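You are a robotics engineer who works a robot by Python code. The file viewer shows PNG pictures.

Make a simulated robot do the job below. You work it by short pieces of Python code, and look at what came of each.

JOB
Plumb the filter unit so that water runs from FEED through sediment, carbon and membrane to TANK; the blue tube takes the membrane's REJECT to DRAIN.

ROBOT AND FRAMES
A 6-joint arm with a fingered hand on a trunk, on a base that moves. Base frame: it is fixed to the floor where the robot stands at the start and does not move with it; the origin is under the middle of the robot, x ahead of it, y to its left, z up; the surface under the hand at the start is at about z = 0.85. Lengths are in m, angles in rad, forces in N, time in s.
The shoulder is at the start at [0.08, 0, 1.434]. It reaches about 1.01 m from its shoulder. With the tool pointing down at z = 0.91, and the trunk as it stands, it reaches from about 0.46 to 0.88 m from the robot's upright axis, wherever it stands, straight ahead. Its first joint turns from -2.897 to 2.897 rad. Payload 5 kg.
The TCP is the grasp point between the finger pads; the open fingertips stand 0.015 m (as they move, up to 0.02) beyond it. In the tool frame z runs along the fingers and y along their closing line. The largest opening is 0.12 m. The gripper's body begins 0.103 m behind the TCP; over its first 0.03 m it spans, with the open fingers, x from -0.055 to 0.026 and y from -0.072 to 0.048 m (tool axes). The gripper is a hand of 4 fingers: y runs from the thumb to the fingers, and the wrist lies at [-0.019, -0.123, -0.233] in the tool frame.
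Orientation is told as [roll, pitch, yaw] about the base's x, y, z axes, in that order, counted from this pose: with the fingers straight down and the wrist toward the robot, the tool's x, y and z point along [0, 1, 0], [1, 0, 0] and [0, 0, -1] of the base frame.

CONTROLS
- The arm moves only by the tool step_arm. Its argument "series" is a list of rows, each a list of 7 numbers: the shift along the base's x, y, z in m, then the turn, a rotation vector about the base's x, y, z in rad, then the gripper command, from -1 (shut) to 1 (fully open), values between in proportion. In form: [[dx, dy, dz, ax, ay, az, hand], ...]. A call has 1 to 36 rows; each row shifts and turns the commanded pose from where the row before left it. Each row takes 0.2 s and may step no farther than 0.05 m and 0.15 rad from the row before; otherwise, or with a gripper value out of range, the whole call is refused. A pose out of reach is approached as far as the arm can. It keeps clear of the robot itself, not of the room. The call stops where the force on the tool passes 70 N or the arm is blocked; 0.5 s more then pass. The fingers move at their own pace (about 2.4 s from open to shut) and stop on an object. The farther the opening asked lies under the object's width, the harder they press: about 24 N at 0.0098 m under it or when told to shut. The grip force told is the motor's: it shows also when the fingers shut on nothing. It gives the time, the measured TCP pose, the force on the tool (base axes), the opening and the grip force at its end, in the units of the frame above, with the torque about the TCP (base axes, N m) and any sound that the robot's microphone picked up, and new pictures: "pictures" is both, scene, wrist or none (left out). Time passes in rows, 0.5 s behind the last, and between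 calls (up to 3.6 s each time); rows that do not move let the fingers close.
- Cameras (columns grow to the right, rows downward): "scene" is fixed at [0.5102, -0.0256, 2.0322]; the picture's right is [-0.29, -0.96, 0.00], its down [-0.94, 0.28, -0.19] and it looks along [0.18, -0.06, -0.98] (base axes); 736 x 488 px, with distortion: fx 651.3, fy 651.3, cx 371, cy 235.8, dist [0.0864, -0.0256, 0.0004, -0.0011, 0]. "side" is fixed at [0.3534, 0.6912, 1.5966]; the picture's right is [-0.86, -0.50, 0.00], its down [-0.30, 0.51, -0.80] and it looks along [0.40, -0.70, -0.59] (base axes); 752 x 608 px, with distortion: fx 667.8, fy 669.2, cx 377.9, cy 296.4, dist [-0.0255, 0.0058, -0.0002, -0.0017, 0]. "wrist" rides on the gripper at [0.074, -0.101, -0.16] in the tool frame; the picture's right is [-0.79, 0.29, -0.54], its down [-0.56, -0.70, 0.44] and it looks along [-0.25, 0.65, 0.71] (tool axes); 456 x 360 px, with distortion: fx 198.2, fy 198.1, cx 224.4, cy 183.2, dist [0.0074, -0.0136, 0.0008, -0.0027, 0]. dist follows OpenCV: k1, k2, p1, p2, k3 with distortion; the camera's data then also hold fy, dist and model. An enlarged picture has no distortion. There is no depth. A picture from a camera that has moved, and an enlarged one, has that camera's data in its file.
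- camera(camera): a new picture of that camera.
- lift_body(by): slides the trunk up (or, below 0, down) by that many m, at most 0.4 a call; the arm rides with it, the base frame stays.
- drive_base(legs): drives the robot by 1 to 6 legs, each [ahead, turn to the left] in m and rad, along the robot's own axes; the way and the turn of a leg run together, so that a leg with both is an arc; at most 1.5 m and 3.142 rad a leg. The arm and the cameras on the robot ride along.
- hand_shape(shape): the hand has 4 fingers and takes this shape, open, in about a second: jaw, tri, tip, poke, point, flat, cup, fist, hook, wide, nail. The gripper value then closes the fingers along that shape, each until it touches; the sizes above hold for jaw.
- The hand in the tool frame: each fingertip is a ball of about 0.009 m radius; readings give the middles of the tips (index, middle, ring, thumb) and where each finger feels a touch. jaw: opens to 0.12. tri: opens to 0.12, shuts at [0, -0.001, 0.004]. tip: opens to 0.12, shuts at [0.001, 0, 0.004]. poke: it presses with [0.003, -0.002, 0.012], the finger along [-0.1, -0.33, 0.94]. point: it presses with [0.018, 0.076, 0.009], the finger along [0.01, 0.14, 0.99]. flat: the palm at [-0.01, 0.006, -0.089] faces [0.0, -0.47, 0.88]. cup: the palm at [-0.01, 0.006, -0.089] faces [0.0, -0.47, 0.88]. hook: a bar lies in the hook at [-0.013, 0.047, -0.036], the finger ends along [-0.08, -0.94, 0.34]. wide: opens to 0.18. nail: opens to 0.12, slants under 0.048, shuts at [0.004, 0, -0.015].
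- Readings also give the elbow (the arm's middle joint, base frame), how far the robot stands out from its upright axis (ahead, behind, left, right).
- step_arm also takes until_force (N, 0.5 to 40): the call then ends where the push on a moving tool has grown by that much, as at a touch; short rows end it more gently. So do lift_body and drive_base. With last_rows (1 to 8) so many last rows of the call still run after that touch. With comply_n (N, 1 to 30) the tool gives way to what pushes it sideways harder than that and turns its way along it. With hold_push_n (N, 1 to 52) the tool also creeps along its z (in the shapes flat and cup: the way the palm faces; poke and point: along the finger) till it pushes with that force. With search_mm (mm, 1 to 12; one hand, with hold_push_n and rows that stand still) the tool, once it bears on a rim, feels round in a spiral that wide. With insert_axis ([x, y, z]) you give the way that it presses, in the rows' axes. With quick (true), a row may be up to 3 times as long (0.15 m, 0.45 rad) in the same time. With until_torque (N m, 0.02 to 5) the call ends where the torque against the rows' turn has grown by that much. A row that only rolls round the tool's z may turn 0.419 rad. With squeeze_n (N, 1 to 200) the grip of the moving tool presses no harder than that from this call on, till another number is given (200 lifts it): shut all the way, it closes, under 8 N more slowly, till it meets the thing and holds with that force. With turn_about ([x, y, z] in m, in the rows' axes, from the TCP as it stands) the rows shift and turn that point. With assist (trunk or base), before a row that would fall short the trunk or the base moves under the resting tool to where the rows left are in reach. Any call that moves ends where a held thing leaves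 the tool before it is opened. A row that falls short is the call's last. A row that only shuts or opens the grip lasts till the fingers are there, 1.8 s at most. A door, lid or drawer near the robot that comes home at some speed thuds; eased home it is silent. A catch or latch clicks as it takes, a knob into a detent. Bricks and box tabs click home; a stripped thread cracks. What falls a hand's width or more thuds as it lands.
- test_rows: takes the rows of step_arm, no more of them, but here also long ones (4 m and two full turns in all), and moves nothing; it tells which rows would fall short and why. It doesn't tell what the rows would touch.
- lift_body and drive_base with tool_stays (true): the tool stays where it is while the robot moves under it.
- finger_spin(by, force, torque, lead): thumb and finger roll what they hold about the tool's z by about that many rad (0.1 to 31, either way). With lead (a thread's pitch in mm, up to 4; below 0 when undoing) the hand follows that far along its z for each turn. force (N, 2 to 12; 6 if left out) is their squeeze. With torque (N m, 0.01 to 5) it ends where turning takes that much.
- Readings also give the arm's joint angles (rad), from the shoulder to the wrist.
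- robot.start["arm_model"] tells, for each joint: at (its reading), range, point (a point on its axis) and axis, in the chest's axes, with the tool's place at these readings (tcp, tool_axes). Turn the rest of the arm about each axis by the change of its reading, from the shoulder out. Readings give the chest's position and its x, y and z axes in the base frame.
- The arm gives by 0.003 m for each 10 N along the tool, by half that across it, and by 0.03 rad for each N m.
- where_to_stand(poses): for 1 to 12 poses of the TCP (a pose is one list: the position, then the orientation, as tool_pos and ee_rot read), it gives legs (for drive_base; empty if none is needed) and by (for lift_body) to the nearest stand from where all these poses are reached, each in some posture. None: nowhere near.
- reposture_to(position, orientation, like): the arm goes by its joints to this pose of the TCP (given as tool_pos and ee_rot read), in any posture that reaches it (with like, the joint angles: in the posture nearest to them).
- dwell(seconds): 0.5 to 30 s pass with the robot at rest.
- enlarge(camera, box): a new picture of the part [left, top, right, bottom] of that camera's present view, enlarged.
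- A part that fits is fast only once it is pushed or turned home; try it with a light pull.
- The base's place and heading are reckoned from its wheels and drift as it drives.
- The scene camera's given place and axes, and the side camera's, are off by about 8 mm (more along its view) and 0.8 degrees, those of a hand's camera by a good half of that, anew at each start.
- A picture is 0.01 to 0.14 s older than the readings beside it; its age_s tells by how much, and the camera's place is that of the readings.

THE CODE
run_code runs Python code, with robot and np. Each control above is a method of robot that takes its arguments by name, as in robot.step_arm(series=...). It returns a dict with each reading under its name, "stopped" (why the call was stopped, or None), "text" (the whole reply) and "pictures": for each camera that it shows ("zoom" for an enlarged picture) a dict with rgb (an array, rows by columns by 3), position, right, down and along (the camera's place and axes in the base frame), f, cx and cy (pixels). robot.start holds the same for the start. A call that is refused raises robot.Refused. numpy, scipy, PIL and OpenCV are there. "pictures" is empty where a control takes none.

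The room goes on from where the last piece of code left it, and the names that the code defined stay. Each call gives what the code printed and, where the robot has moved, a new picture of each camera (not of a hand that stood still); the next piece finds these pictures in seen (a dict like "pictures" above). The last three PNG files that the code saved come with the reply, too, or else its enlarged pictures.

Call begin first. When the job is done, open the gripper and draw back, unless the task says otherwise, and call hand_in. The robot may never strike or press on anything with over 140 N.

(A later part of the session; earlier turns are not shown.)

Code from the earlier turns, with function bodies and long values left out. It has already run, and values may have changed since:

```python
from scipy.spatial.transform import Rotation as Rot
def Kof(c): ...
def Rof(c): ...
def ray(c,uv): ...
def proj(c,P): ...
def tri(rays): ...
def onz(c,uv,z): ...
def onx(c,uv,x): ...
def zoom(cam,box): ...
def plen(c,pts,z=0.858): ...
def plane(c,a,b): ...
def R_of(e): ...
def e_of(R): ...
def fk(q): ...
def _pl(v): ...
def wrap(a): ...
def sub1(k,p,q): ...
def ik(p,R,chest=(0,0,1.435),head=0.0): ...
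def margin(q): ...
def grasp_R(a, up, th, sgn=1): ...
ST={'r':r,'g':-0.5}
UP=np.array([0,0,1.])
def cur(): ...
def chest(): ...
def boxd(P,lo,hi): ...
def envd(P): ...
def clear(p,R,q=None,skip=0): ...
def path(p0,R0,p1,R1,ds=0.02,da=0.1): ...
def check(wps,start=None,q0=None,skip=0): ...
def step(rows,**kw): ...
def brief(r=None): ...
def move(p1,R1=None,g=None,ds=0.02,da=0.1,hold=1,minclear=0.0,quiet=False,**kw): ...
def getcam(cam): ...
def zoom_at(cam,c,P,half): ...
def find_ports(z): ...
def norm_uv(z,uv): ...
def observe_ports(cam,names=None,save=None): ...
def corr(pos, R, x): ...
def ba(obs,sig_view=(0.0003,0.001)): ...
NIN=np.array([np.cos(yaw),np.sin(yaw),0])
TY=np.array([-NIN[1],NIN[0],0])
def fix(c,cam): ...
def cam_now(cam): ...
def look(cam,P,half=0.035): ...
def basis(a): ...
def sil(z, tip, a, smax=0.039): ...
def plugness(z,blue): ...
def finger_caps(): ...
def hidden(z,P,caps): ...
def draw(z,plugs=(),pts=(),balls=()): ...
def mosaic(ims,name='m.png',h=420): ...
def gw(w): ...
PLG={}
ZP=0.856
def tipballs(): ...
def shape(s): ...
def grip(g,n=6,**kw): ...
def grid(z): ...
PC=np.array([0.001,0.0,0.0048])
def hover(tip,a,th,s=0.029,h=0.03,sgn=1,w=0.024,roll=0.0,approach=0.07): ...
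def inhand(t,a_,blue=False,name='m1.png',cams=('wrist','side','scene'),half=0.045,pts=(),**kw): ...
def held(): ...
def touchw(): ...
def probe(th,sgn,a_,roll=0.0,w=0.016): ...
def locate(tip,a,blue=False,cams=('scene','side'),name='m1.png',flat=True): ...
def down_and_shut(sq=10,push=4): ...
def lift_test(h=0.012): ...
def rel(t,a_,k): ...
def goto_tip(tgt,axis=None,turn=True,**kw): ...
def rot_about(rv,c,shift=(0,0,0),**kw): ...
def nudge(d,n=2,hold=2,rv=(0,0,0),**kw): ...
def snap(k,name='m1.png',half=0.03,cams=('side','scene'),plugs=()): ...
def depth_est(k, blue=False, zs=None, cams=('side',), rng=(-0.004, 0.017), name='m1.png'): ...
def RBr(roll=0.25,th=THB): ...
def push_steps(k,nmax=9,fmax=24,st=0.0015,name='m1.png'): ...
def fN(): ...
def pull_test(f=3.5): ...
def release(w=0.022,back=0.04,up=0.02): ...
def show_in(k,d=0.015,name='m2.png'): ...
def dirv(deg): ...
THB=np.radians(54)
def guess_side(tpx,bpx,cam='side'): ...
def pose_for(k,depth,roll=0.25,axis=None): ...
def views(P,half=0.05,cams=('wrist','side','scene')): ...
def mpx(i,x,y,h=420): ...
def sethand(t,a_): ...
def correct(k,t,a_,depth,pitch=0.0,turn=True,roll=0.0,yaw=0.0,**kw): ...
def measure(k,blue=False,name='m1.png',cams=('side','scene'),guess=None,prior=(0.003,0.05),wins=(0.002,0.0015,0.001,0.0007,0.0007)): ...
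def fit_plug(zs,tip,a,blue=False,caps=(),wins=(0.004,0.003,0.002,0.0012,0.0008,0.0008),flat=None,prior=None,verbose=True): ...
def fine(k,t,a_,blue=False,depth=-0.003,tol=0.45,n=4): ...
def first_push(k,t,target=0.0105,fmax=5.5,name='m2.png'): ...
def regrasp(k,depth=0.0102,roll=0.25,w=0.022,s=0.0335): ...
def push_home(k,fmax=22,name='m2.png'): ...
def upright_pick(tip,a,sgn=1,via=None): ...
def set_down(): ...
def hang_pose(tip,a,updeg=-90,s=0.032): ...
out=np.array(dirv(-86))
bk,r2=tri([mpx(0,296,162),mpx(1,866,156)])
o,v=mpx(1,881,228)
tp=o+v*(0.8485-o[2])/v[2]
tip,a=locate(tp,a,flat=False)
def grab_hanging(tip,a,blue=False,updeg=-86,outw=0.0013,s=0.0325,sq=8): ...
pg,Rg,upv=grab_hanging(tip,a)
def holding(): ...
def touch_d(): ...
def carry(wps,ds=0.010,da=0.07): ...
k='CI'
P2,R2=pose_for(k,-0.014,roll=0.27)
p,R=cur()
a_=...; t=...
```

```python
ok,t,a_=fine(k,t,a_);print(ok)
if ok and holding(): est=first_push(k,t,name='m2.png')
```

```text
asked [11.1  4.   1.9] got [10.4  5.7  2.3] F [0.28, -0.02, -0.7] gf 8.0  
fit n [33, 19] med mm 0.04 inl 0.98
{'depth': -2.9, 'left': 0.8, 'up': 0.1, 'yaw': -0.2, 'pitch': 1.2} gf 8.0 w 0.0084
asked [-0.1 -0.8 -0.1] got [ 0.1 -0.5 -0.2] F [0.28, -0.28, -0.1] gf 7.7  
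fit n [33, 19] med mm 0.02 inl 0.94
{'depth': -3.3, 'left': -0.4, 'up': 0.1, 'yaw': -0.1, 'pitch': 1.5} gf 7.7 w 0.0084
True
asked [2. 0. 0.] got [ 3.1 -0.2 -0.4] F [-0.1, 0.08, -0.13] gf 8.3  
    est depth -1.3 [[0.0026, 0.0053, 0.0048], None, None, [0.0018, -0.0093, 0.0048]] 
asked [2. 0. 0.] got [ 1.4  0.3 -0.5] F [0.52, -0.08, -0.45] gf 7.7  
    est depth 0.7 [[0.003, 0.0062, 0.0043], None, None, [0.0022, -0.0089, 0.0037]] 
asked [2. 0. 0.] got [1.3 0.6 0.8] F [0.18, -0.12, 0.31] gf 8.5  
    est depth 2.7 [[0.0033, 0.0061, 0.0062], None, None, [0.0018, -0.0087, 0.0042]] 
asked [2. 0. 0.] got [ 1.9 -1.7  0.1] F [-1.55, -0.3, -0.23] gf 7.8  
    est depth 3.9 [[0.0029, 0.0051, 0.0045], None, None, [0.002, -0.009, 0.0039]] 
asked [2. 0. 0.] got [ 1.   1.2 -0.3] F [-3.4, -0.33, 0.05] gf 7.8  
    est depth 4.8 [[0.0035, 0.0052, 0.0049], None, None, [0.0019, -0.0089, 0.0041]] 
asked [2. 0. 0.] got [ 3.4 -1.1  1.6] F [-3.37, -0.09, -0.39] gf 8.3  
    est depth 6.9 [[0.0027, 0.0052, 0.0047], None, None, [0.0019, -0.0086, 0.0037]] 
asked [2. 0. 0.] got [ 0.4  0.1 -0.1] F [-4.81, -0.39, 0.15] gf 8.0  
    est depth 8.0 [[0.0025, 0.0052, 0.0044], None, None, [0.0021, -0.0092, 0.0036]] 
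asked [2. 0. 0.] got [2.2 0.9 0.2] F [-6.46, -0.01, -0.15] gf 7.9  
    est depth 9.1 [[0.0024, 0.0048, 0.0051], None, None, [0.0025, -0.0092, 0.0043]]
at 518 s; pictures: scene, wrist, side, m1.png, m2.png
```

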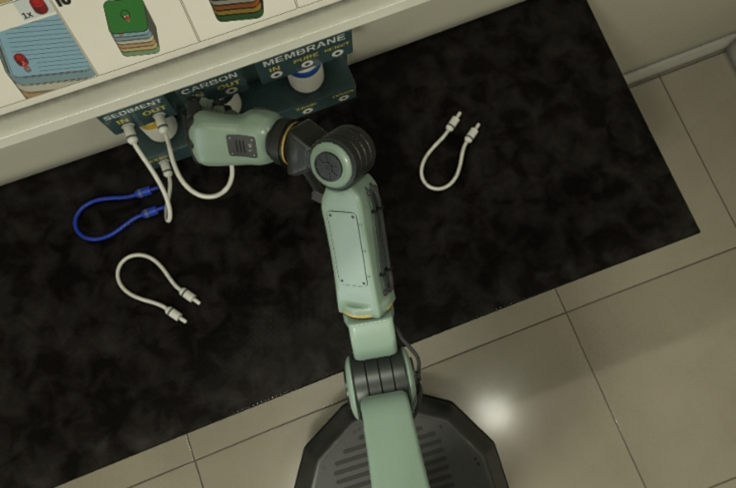

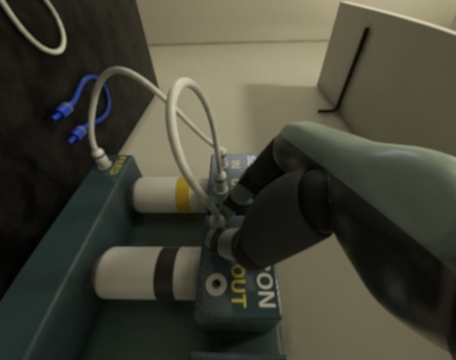

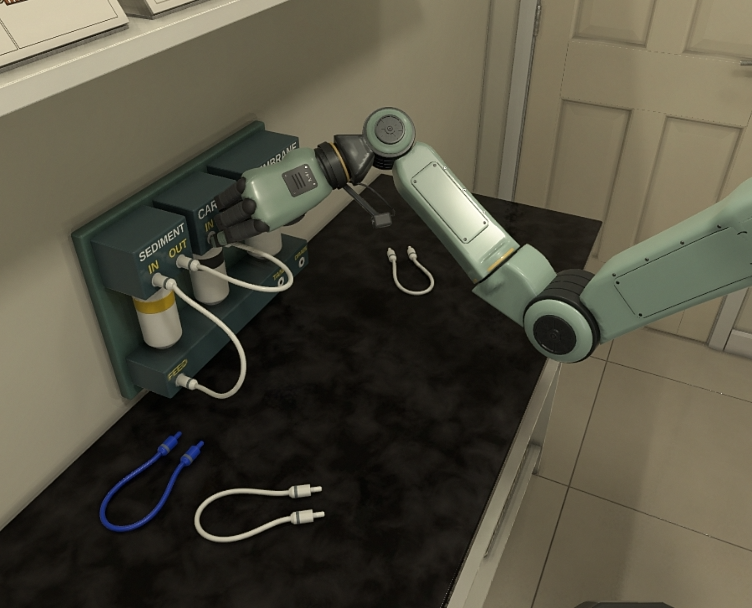

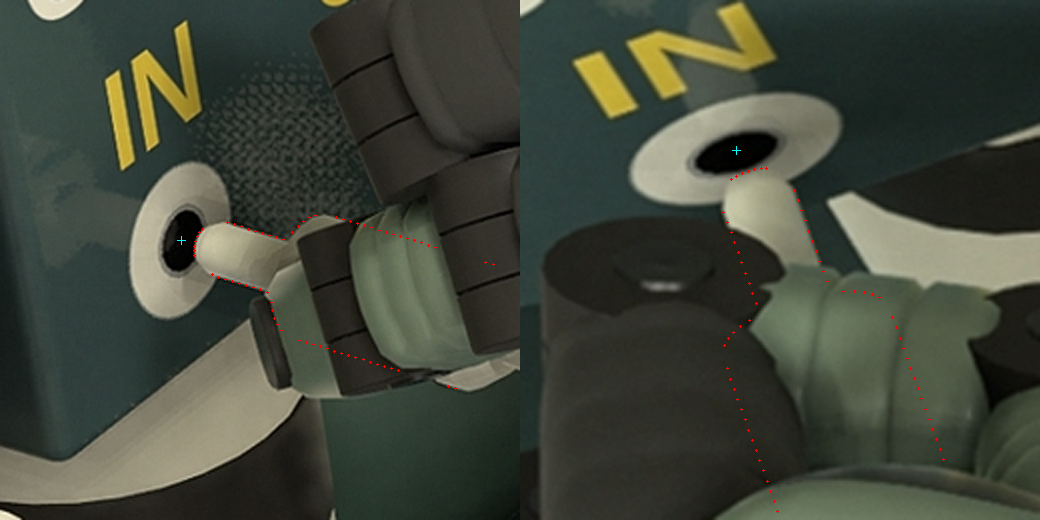

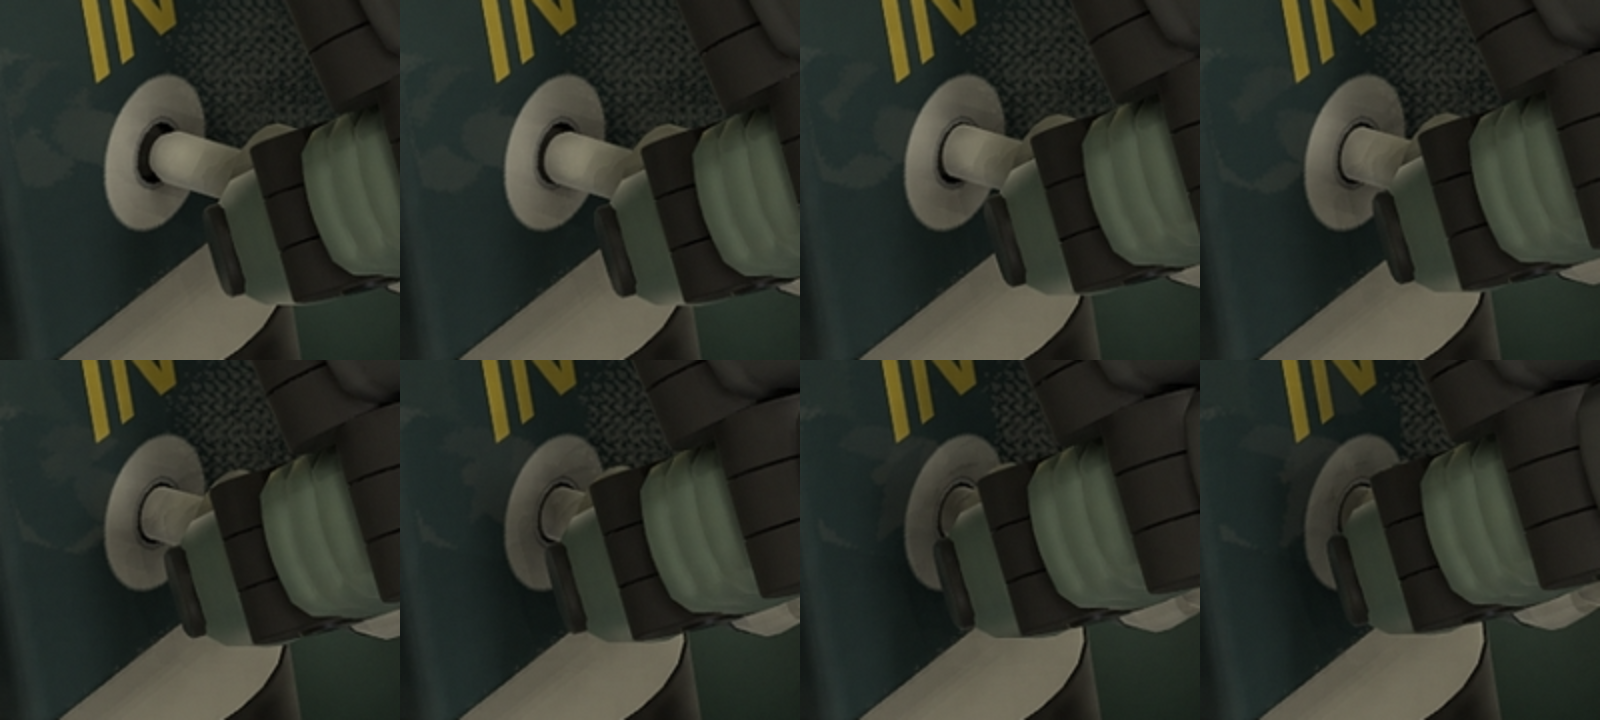

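```python
r=regrasp(k,depth=0.0098);print(holding() and touch_d())
if holding() and r['gripper_force']>18:
    h=push_home(k);print(h)
    if h=='snap':
        pull_test();release(w=0.021,back=0.03,up=0.03);p,R=cur();move(p+np.array([-0.06,-0.14,0.0]),quiet=True);show_in(k,name='m3.png')
```

```text
asked [-3.3  0.  -0. ] got [-2.5 -1.  -0.9] F [-1.5, -0.1, -0.1] gf 7.3  
err mm [ 0.1  0.1 -0.2] deg [-0.22 -0.18 -0.6 ] | t 521.7 pos [0.9355, 0.1131, 1.1019] rot [-0.893, -0.246, 1.642] F [-0.44, -0.26, 0.21] T [-0.04, -0.01, 0.03] w 0.0223 gf 0.0 stop None {}
t 523.9 pos [0.9363, 0.1124, 1.1016] rot [-0.893, -0.246, 1.64] F [0.76, -0.09, 0.0] T [0.0, -0.02, -0.02] w 0.0109 gf 23.9 stop None {'touch': [[0.0021, 0.0071, 0.0038], None, None, [0.0005, -0.0071, 0.0018]]}
2.7
asked [4. 0. 0.] got [1.7 1.3 1.3] F [-5.8, -2.26, 0.11] gf 23.3  
    [[0.0024, 0.0072, 0.0043], None, None, [0.001, -0.0078, 0.0023]] 0.0118 
asked [4. 0. 0.] got [ 0.7 -0.5  0.5] F [-10.58, -1.81, -0.14] gf 24.2  
    [[0.0033, 0.0066, 0.004], None, None, [0.0024, -0.0078, 0.0016]] 0.0117 
asked [ 1.5 -0.   0. ] got [ 1.7  1.1 -0.7] F [-13.01, -1.77, 0.02] gf 24.3  
    [[0.0032, 0.0064, 0.0037], None, None, [0.0016, -0.0082, 0.0015]] 0.0117 
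asked [ 1.5 -0.   0. ] got [ 0.3 -0.   0.1] F [-13.62, -1.58, 0.19] gf 24.5  
    [[0.0034, 0.0064, 0.0037], None, None, [0.0014, -0.0084, 0.0021]] 0.0118 
asked [ 1.5 -0.   0. ] got [ 3.2 -1.2  0.3] F [-10.09, -0.92, -0.02] gf 23.8  
    [[0.0023, 0.0072, 0.0038], None, None, [0.0017, -0.0081, 0.0016]] 0.0117 snap
snap
asked [-4. -0. -0.] got [-2.7  0.7 -0.6] F [-3.19, -0.15, 0.35] gf 23.8  
asked [-4. -0. -0.] got [-0.9 -0.2 -1.6] F [2.79, 0.95, 0.26] gf 24.3  
asked [-0.8  0.  -0. ] got [-0.1 -0.1 -0.3] F [4.25, 0.98, 0.51] gf 24.1  
pull 4.3 None
asked [2.4 0.  0. ] got [0.3 0.1 0.3] F [0.52, 0.43, -0.02] gf 23.6  
t 537.3 pos [0.9178, 0.1067, 1.1493] rot [-0.885, -0.247, 1.645] F [0.24, 0.19, -0.02] T [0.02, -0.01, -0.01] w 0.0195 gf 0.0 stop None {}
at 540 s; pictures: scene, wrist, side, m1.png, m2.png, m3.png
```

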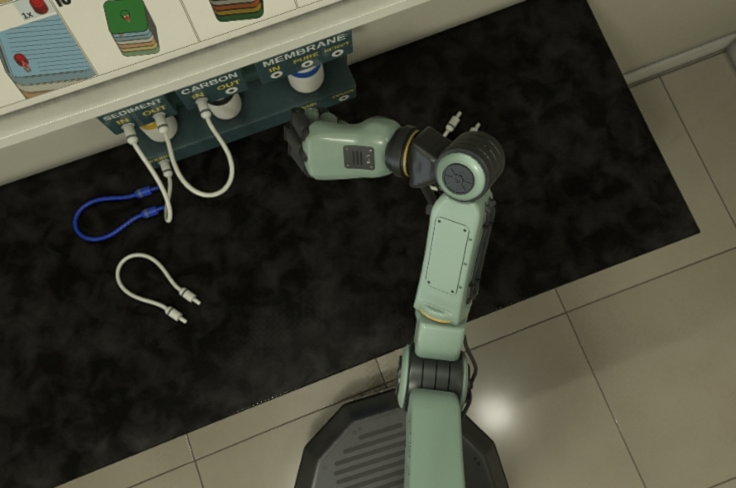

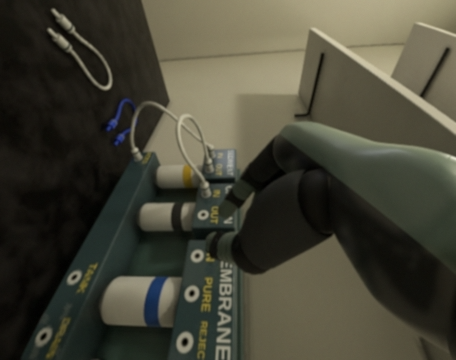

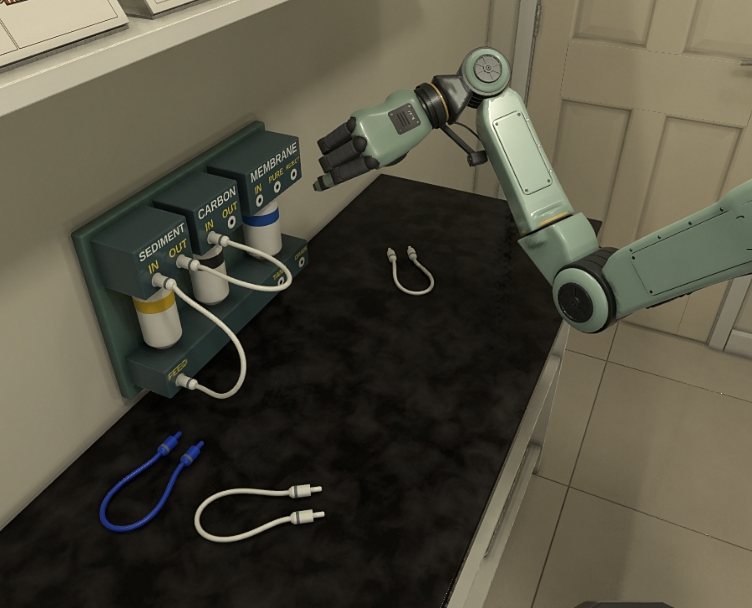

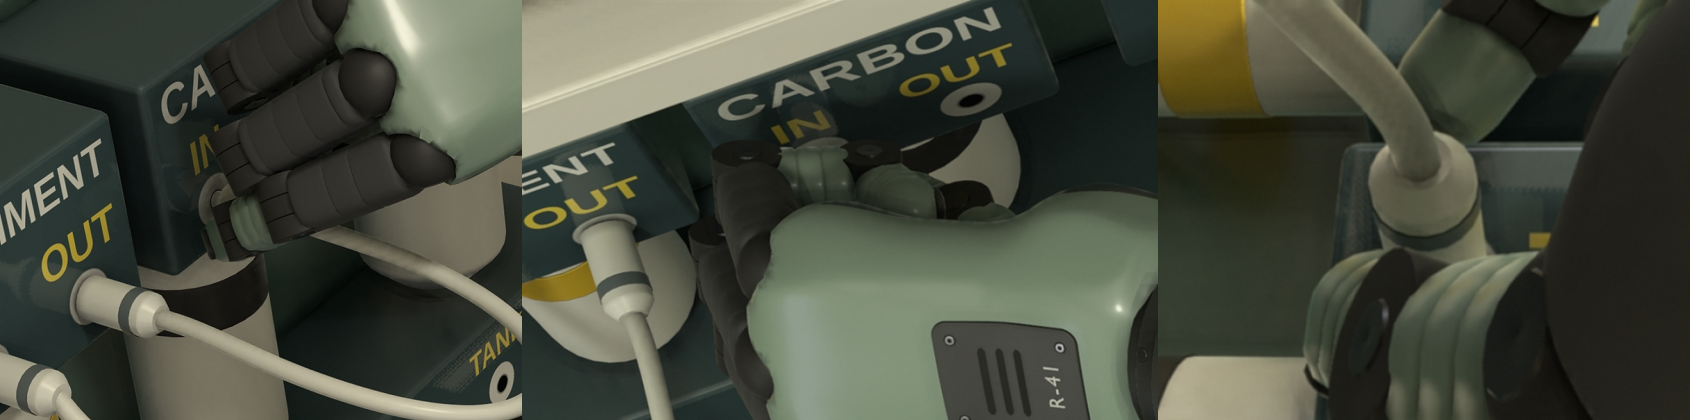

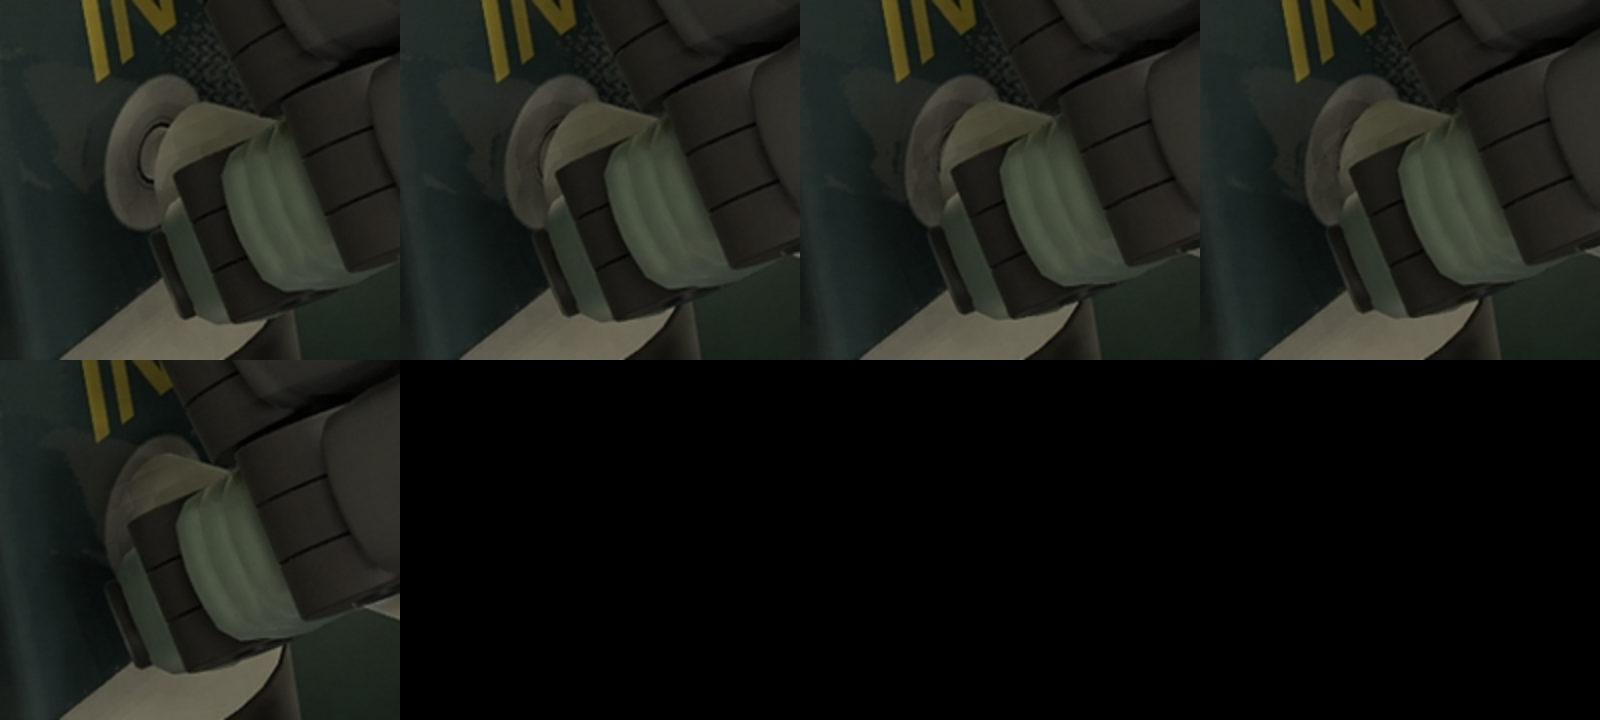

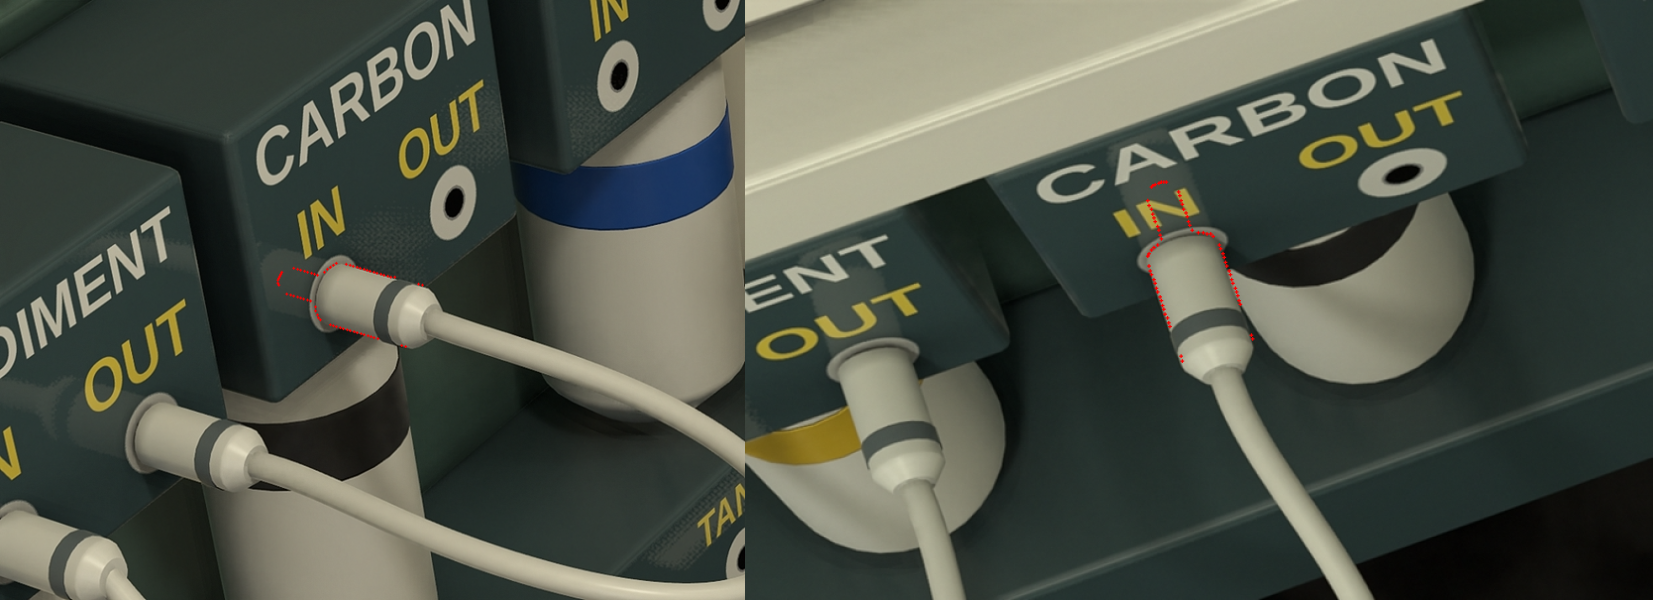

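```python
move((0.74,-0.05,1.10),quiet=True)
tf,af=locate(*PLG['B2']);tip,a=locate(*PLG['B1'],name='m2.png')
def weak_pick(tip,a,blue=False,s=0.031,approach=0.06):
    pg,Rg=hover(tip,a,THB,s=s,h=0.010,sgn=-1,w=0.023,roll=0.03,approach=approach)
    down_and_shut(sq=10,push=4);lift_test(0.012);print('holding',holding())
    return inhand(tip+UP*0.010,a,blue=blue,name='m3.png',cams=('side','scene'),prior=(0.002,0.1))
Rg=grasp_R(a,Rot.from_rotvec(a*0.03).apply(UP),THB,-1);pg=tip-a*0.031-Rg@PC;print(check([(pg+UP*0.06,Rg),(pg+UP*0.003,Rg)],skip=2))
t1,a1=weak_pick(tip,a)
```

```text
fit n [73, 57] med mm 0.13 inl 0.93
plug [ 0.8846 -0.346   0.856 ] [ 0.629  -0.7774  0.0002] dir -51.0
fit n [73, 55] med mm 0.12 inl 0.97
plug [ 0.9167 -0.319   0.856 ] [ 0.6332 -0.774   0.0002] dir -50.7
{'ok': True, 'margin': 0.26, 'clear': (0.0113, 'h3/counter'), 'q': array([ 0.48,  0.36,  0.  ,  1.36,  0.49, -0.7 , -1.68])}
down: pinch [ 0.8975 -0.2946  0.8592] [None, None, None, [0.883, -0.3161, 0.8494]] True
t 551.5 pos [0.8956, -0.2916, 0.863] rot [-0.94, -0.03, 0.684] F [0.92, 0.93, 4.09] T [0.06, -0.03, 0.02] w 0.0096 gf 10.3 stop None {'touch': [[0.0026, 0.0103, 0.0083], None, None, [0.002, -0.0055, 0.0039]]}
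pinch [ 0.8978 -0.2941  0.8594] [[0.907, -0.289, 0.8563], None, None, [0.8927, -0.2965, 0.8589]]
t 553.7 pos [0.8946, -0.2918, 0.873] rot [-0.94, -0.03, 0.684] F [0.05, -0.19, -0.21] T [-0.01, -0.01, 0.04] w 0.0087 gf 4.3 stop None {'touch': [[0.0021, 0.0081, 0.0051], None, None, [0.0021, -0.0072, 0.0047]]}
pinch [ 0.8968 -0.2943  0.8694] [[0.9028, -0.2888, 0.8685], None, None, [0.8907, -0.2982, 0.8683]]
holding True
fit n [0, 46] med mm 0.0 inl 1.0
tip [ 0.9173 -0.3177  0.8657] axis [ 0.657  -0.7539 -0.0071] | tool: s mm 31.2 off mm [ 2.8 -0.   2. ] tilt 125.7 side 1.9
at 554 s; pictures: scene, wrist, side, m1.png, m2.png, m3.png
```

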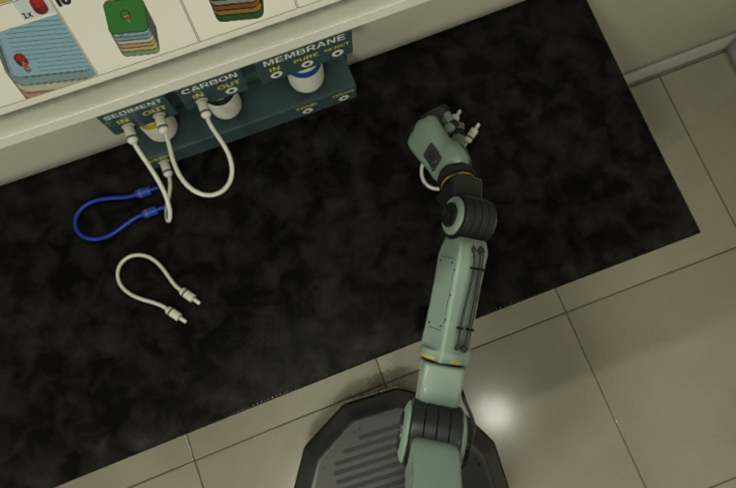

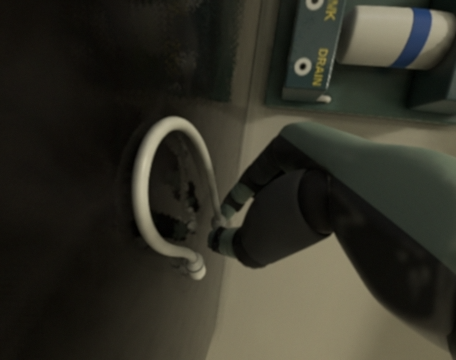

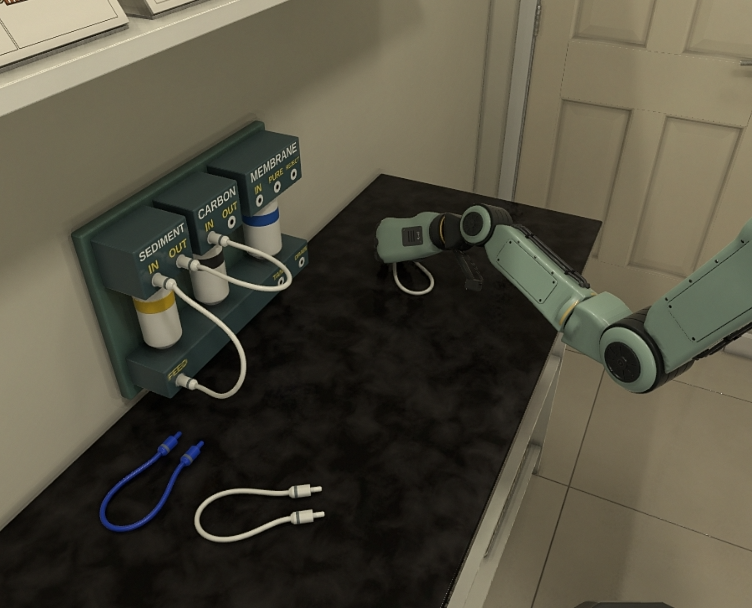

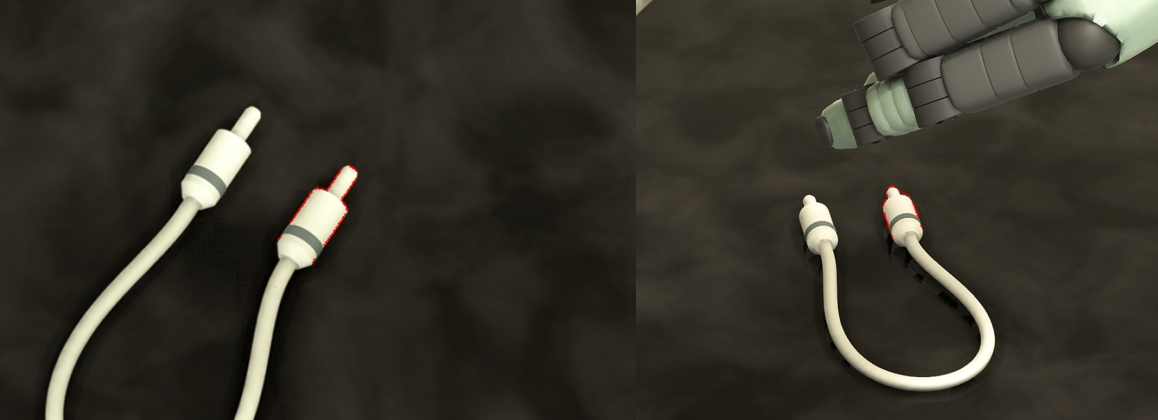

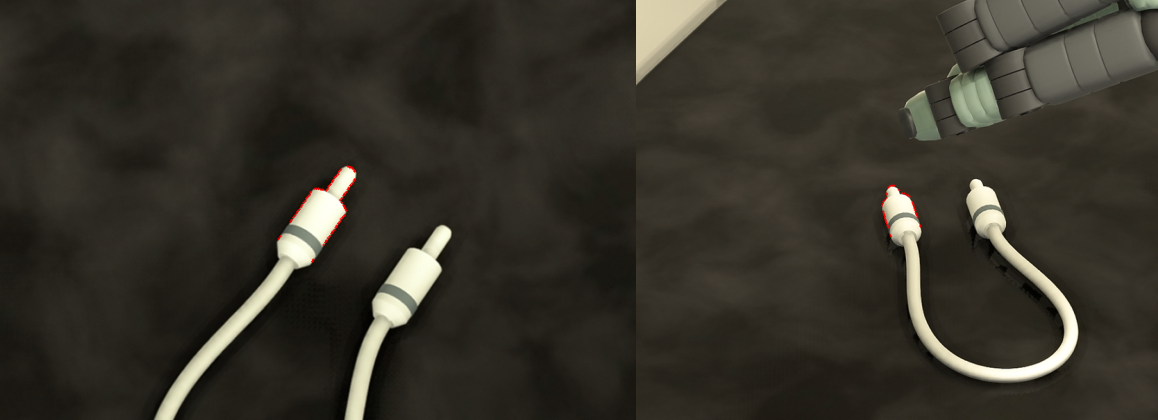

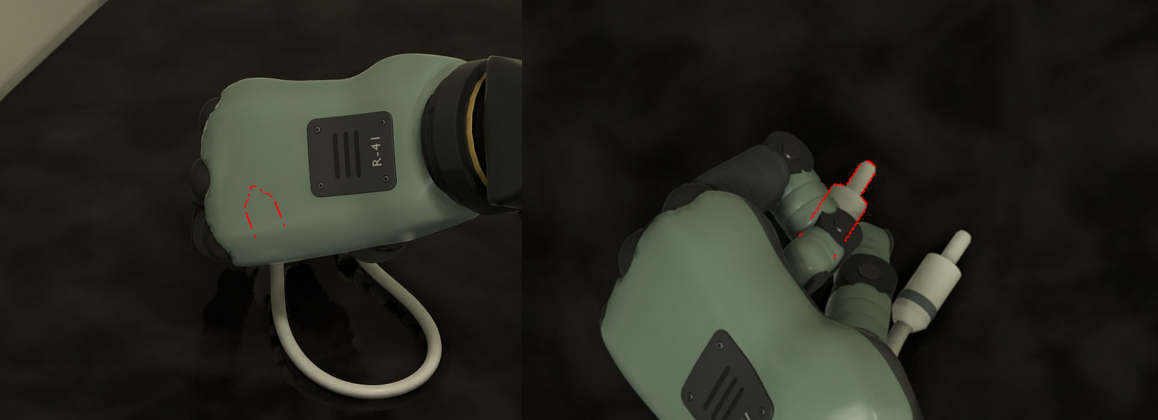

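```python
def rest_target(tf,af,deg,pitch=0.17,s=0.057):
    sup=tf-af*0.028;sup[2]=ZP+0.0075+0.0032;ax=dirv(deg)*np.cos(pitch)-UP*np.sin(pitch);return sup+ax*s,ax
nudge(UP*0.02,n=4,hold=0)
tgt,ax=rest_target(tf,af,-118);goto_tip(tgt+UP*0.028,axis=ax,ds=0.006,da=0.06,quiet=True);brief();print(holding())
zs=views(tf-af*0.02,0.05,('wrist','side','scene'));tf2,af2=fit_plug(zs[:1],tf,af,flat=ZP,prior=(0.005,0.2));print(tf2,af2,tf,af)
mosaic([draw(z,[(tf2,af2)]) for z in zs],'m1.png')
```

```text
asked [ 0.  0. 20.] got [ 0.7 -1.1 19. ] F [0.4, -0.3, 0.2] gf 4.0  
t 559.8 pos [0.8579, -0.3451, 0.8998] rot [-0.782, 0.097, -0.504] F [0.05, 0.11, -0.52] T [0.01, 0.0, 0.02] w 0.0086 gf 3.8 stop None {'touch': [[0.0016, 0.0091, 0.0056], None, None, [0.002, -0.0064, 0.0054]]}
True
fit n [0] med mm None inl None
[ 0.8846 -0.346   0.856 ] [ 0.629  -0.7774  0.    ] [ 0.8846 -0.346   0.856 ] [ 0.629  -0.7774  0.0002]
at 560 s; pictures: scene, wrist, side, m1.png
```

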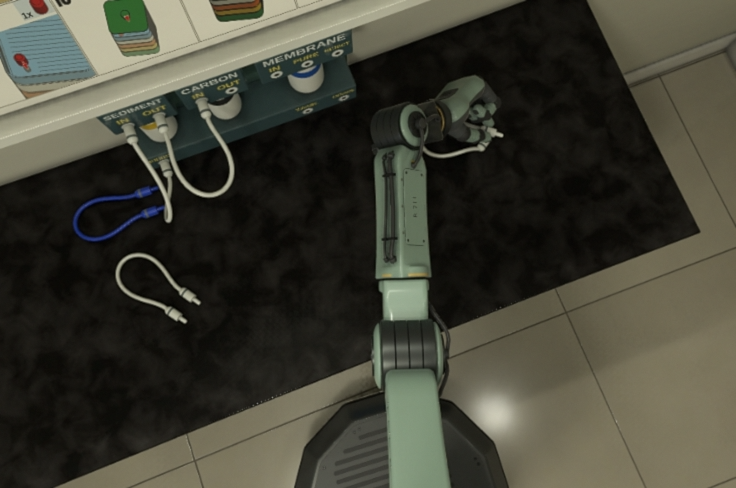

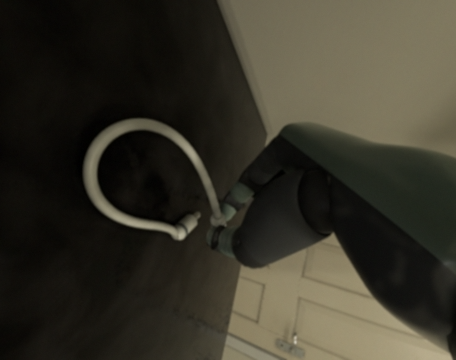

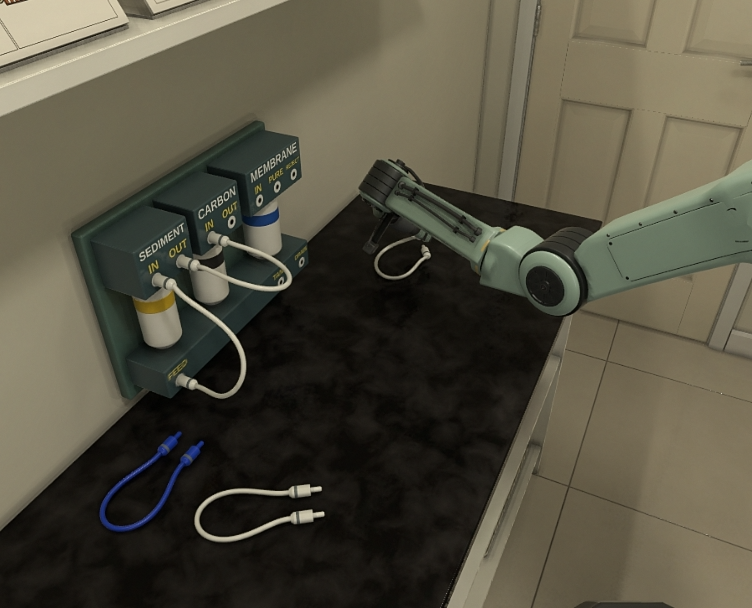

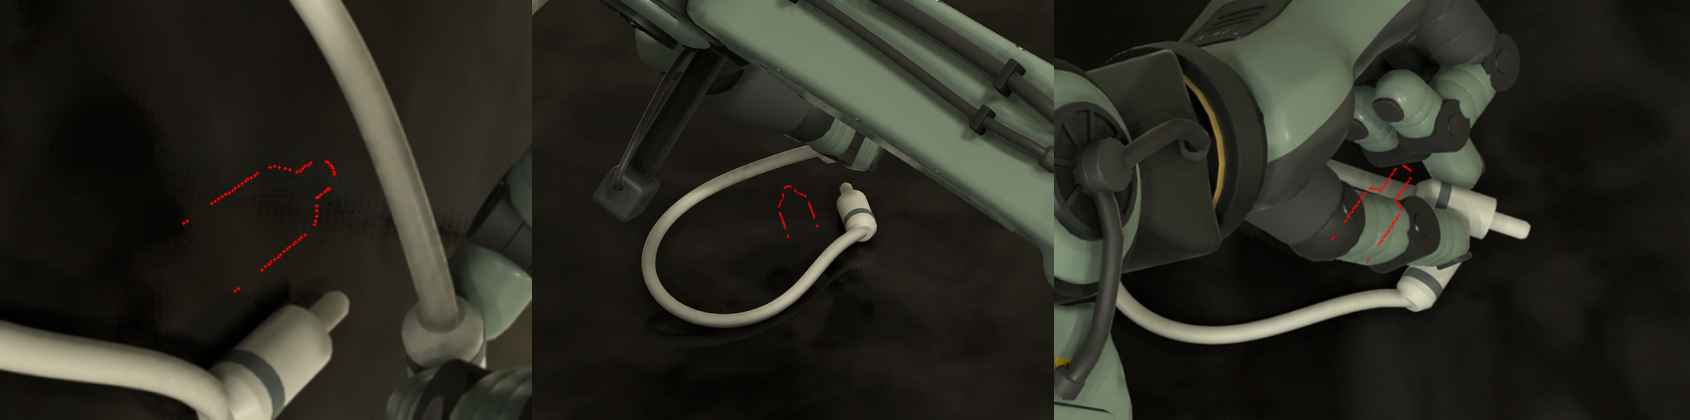

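```python
def onzr(rr,z): o,v=rr;return o+v*(z-o[2])/v[2]
tp=onzr(mpx(1,846,186),ZP);bk=onzr(mpx(1,863,232),ZP);af=(tp-bk)/np.linalg.norm(tp-bk)
zs=views(tp-af*0.02,0.05,('wrist','side'));tf,af=fit_plug(zs,tp,af,flat=ZP,prior=(0.005,0.2));print(tf,af,np.degrees(np.arctan2(af[1],af[0])))
tgt,ax=rest_target(tf,af,-122);goto_tip(tgt+UP*0.022,axis=ax,ds=0.005,da=0.06,quiet=True);brief();print(holding())
zs=views(tf-af*0.02,0.05,('wrist','side','scene'));tf2,af2=fit_plug(zs[:2],tf,af,flat=ZP,prior=(0.005,0.2));print(tf2,af2)
mosaic([draw(z,[(tf2,af2),held()]) for z in zs],'m1.png')
```

```text
fit n [5, 55] med mm 0.09 inl 0.97
[ 0.8617 -0.363   0.856 ] [ 0.6307 -0.7761  0.    ] -50.90090965808346
t 561.7 pos [0.8308, -0.362, 0.8908] rot [-0.78, 0.104, -0.573] F [0.12, -0.05, -0.53] T [0.02, -0.04, 0.01] w 0.0093 gf 4.6 stop None {'touch': [[0.0015, 0.0079, 0.0046], None, None, [0.002, -0.0064, 0.0054]]}
True
fit n [0, 0] med mm None inl None
[ 0.8617 -0.363   0.856 ] [ 0.6307 -0.7761 -0.    ]
at 562 s; pictures: scene, wrist, side, m1.png
```

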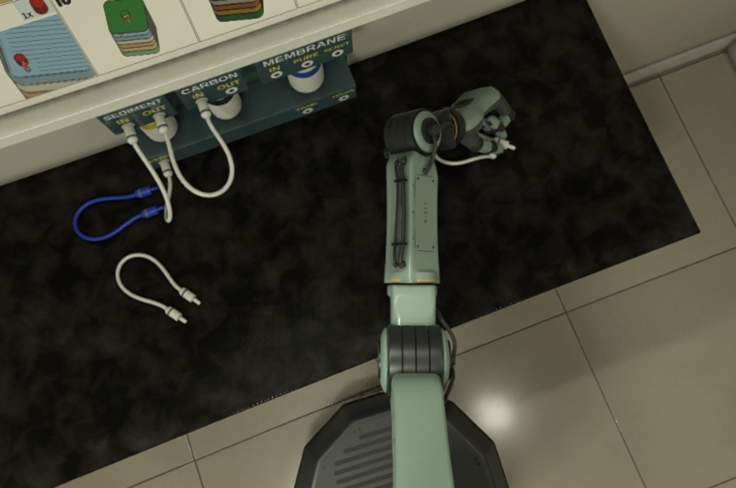

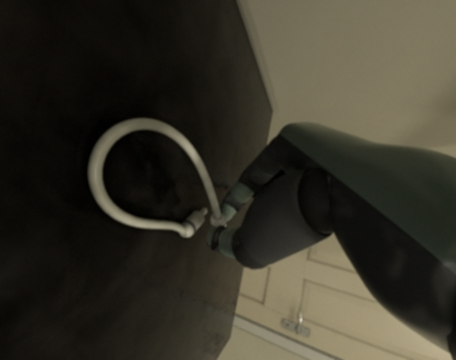

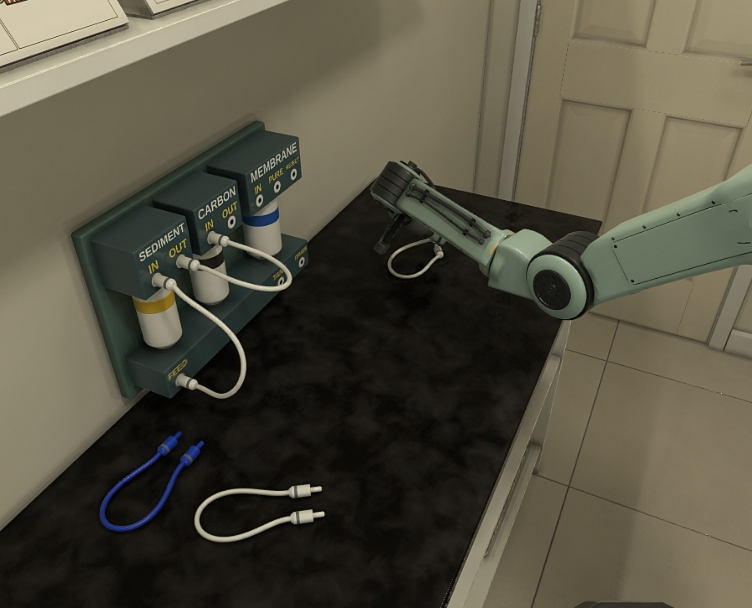

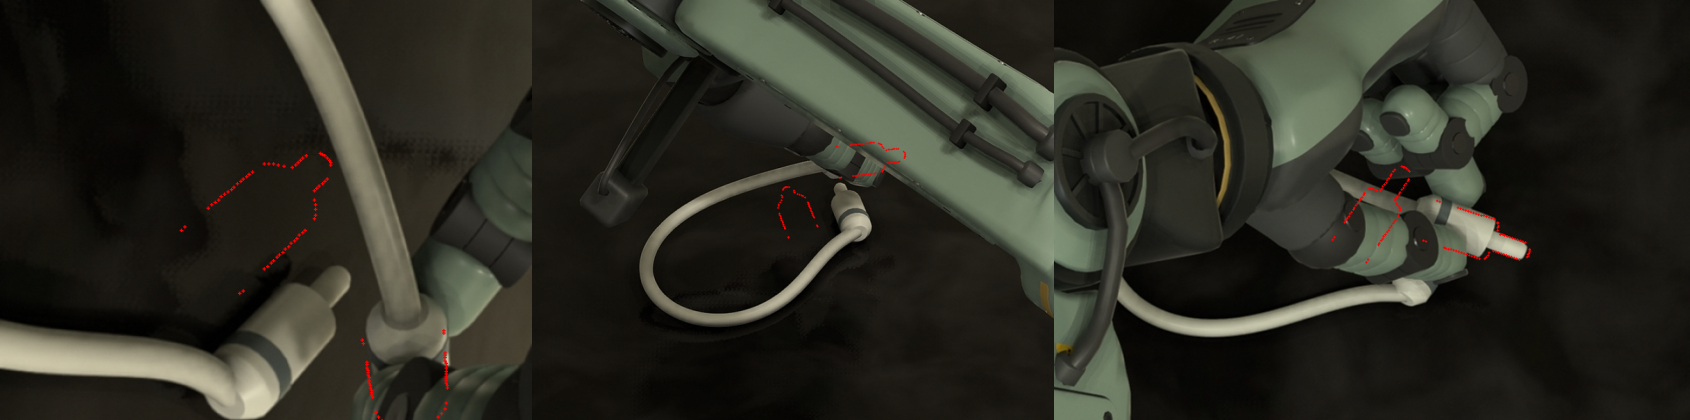

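```python
ax=dirv(-160)*np.cos(0.17)-UP*np.sin(0.17)
t,a_=held();v=np.cross(a_,ax);p,R=cur()
dR=Rot.from_rotvec(UP*np.radians(-38)).as_matrix();R2=dR@R;P2=np.array([0.715,-0.385,0.897])
print(check([(P2,R2)]))
move(P2,R2,ds=0.006,da=0.04,hold=3);print(holding())
zs=views(cur()[0]+[0.02,0.01,-0.04],0.06,('wrist','side','scene'));mosaic([draw(z,[held()]) for z in zs],'m1.png')
```

```text
{'ok': True, 'margin': 0.31, 'clear': (0.0271, 'h0/counter'), 'q': array([ 0.38,  0.76,  0.  ,  0.9 , -0.9 , -1.7 ,  0.45])}
err mm [ 2.2 -1.5  0. ] deg [ 0.4  -0.1   0.22] | t 566.4 pos [0.7172, -0.3865, 0.897] rot [-0.776, 0.11, -1.232] F [-0.19, -0.1, -0.42] T [0.0, 0.01, -0.02] w 0.0081 gf 4.4 stop None {'touch': [[0.0021, 0.0085, 0.0061], None, None, [0.0021, -0.0057, 0.0055]]}
True
at 566 s; pictures: scene, wrist, side, m1.png
```

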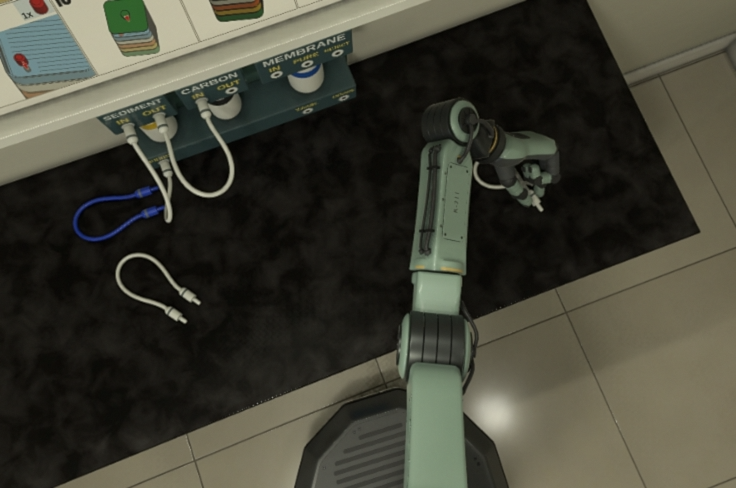

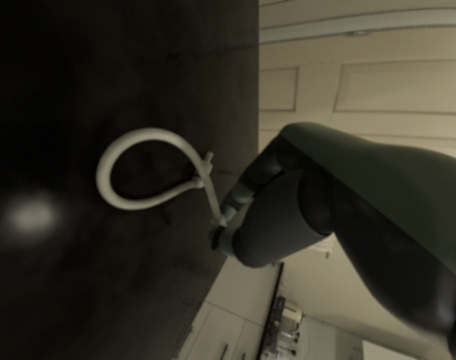

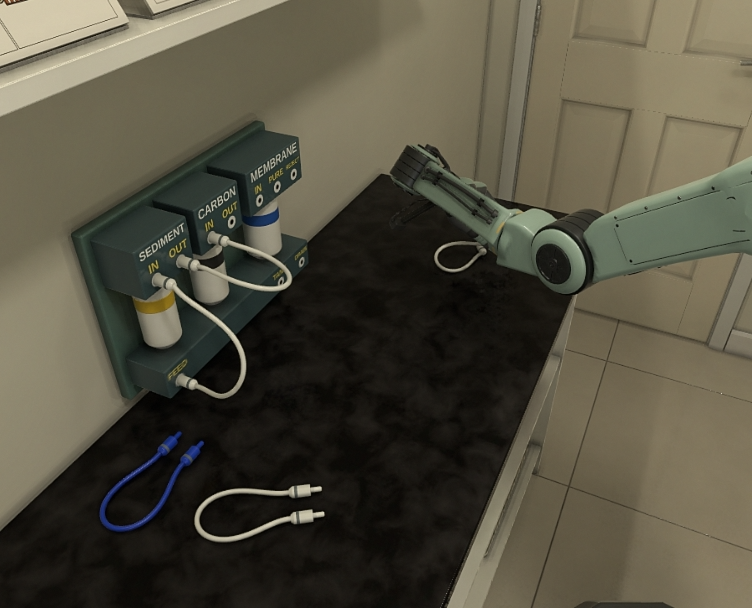

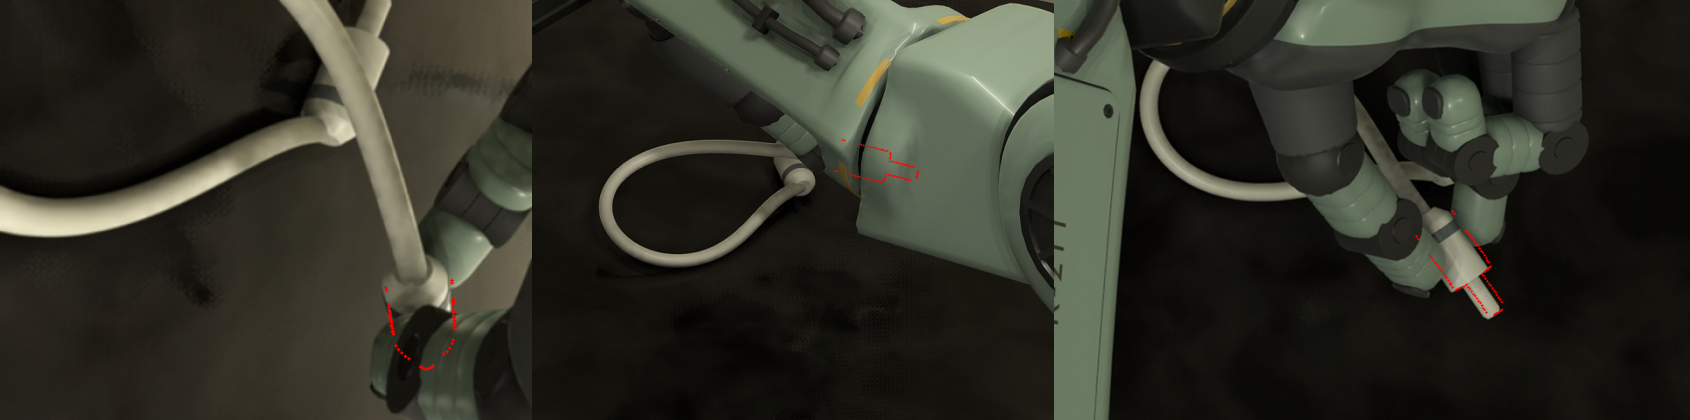

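```python
bk,res=tri([mpx(0,326,128),mpx(1,802,186)]);print(bk,res)
tp=onzr(mpx(0,379,-2),ZP);bk[2]=ZP;af=(tp-bk)/np.linalg.norm(tp-bk)
zs=views(bk+af*0.02,0.05,('wrist','side'));tf,af=fit_plug(zs,bk+af*0.043,af,flat=ZP,prior=(0.005,0.2));print(tf,af,np.degrees(np.arctan2(af[1],af[0])))
mosaic([draw(z,[(tf,af)]) for z in zs],'m2.png')
t1,a1=inhand(*held(),name='m1.png',cams=('wrist','scene'),prior=(0.002,0.1))
tgt,ax=rest_target(tf,af,-150);print(tgt,t1,np.degrees(np.arctan2(a1[1],a1[0])))
```

```text
[ 0.7447 -0.4044  0.8551] [np.float64(0.0007664512342926556), np.float64(0.0007664512342926709)]
fit n [55, 17] med mm 0.18 inl 0.67
[ 0.7693 -0.4368  0.856 ] [ 0.5758 -0.8176 -0.0001] -54.84722048284561
fit n [9, 63] med mm 0.08 inl 1.0
tip [ 0.6851 -0.3951  0.8849] axis [-0.9348 -0.3225 -0.149 ] | tool: s mm 31.4 off mm [ 2.9 -1.5  2.2] tilt 127.0 side 0.6
[ 0.7045 -0.442   0.8571] [ 0.6851 -0.3951  0.8849] -160.96373502131158
at 566 s; pictures: m2.png, m1.png
```

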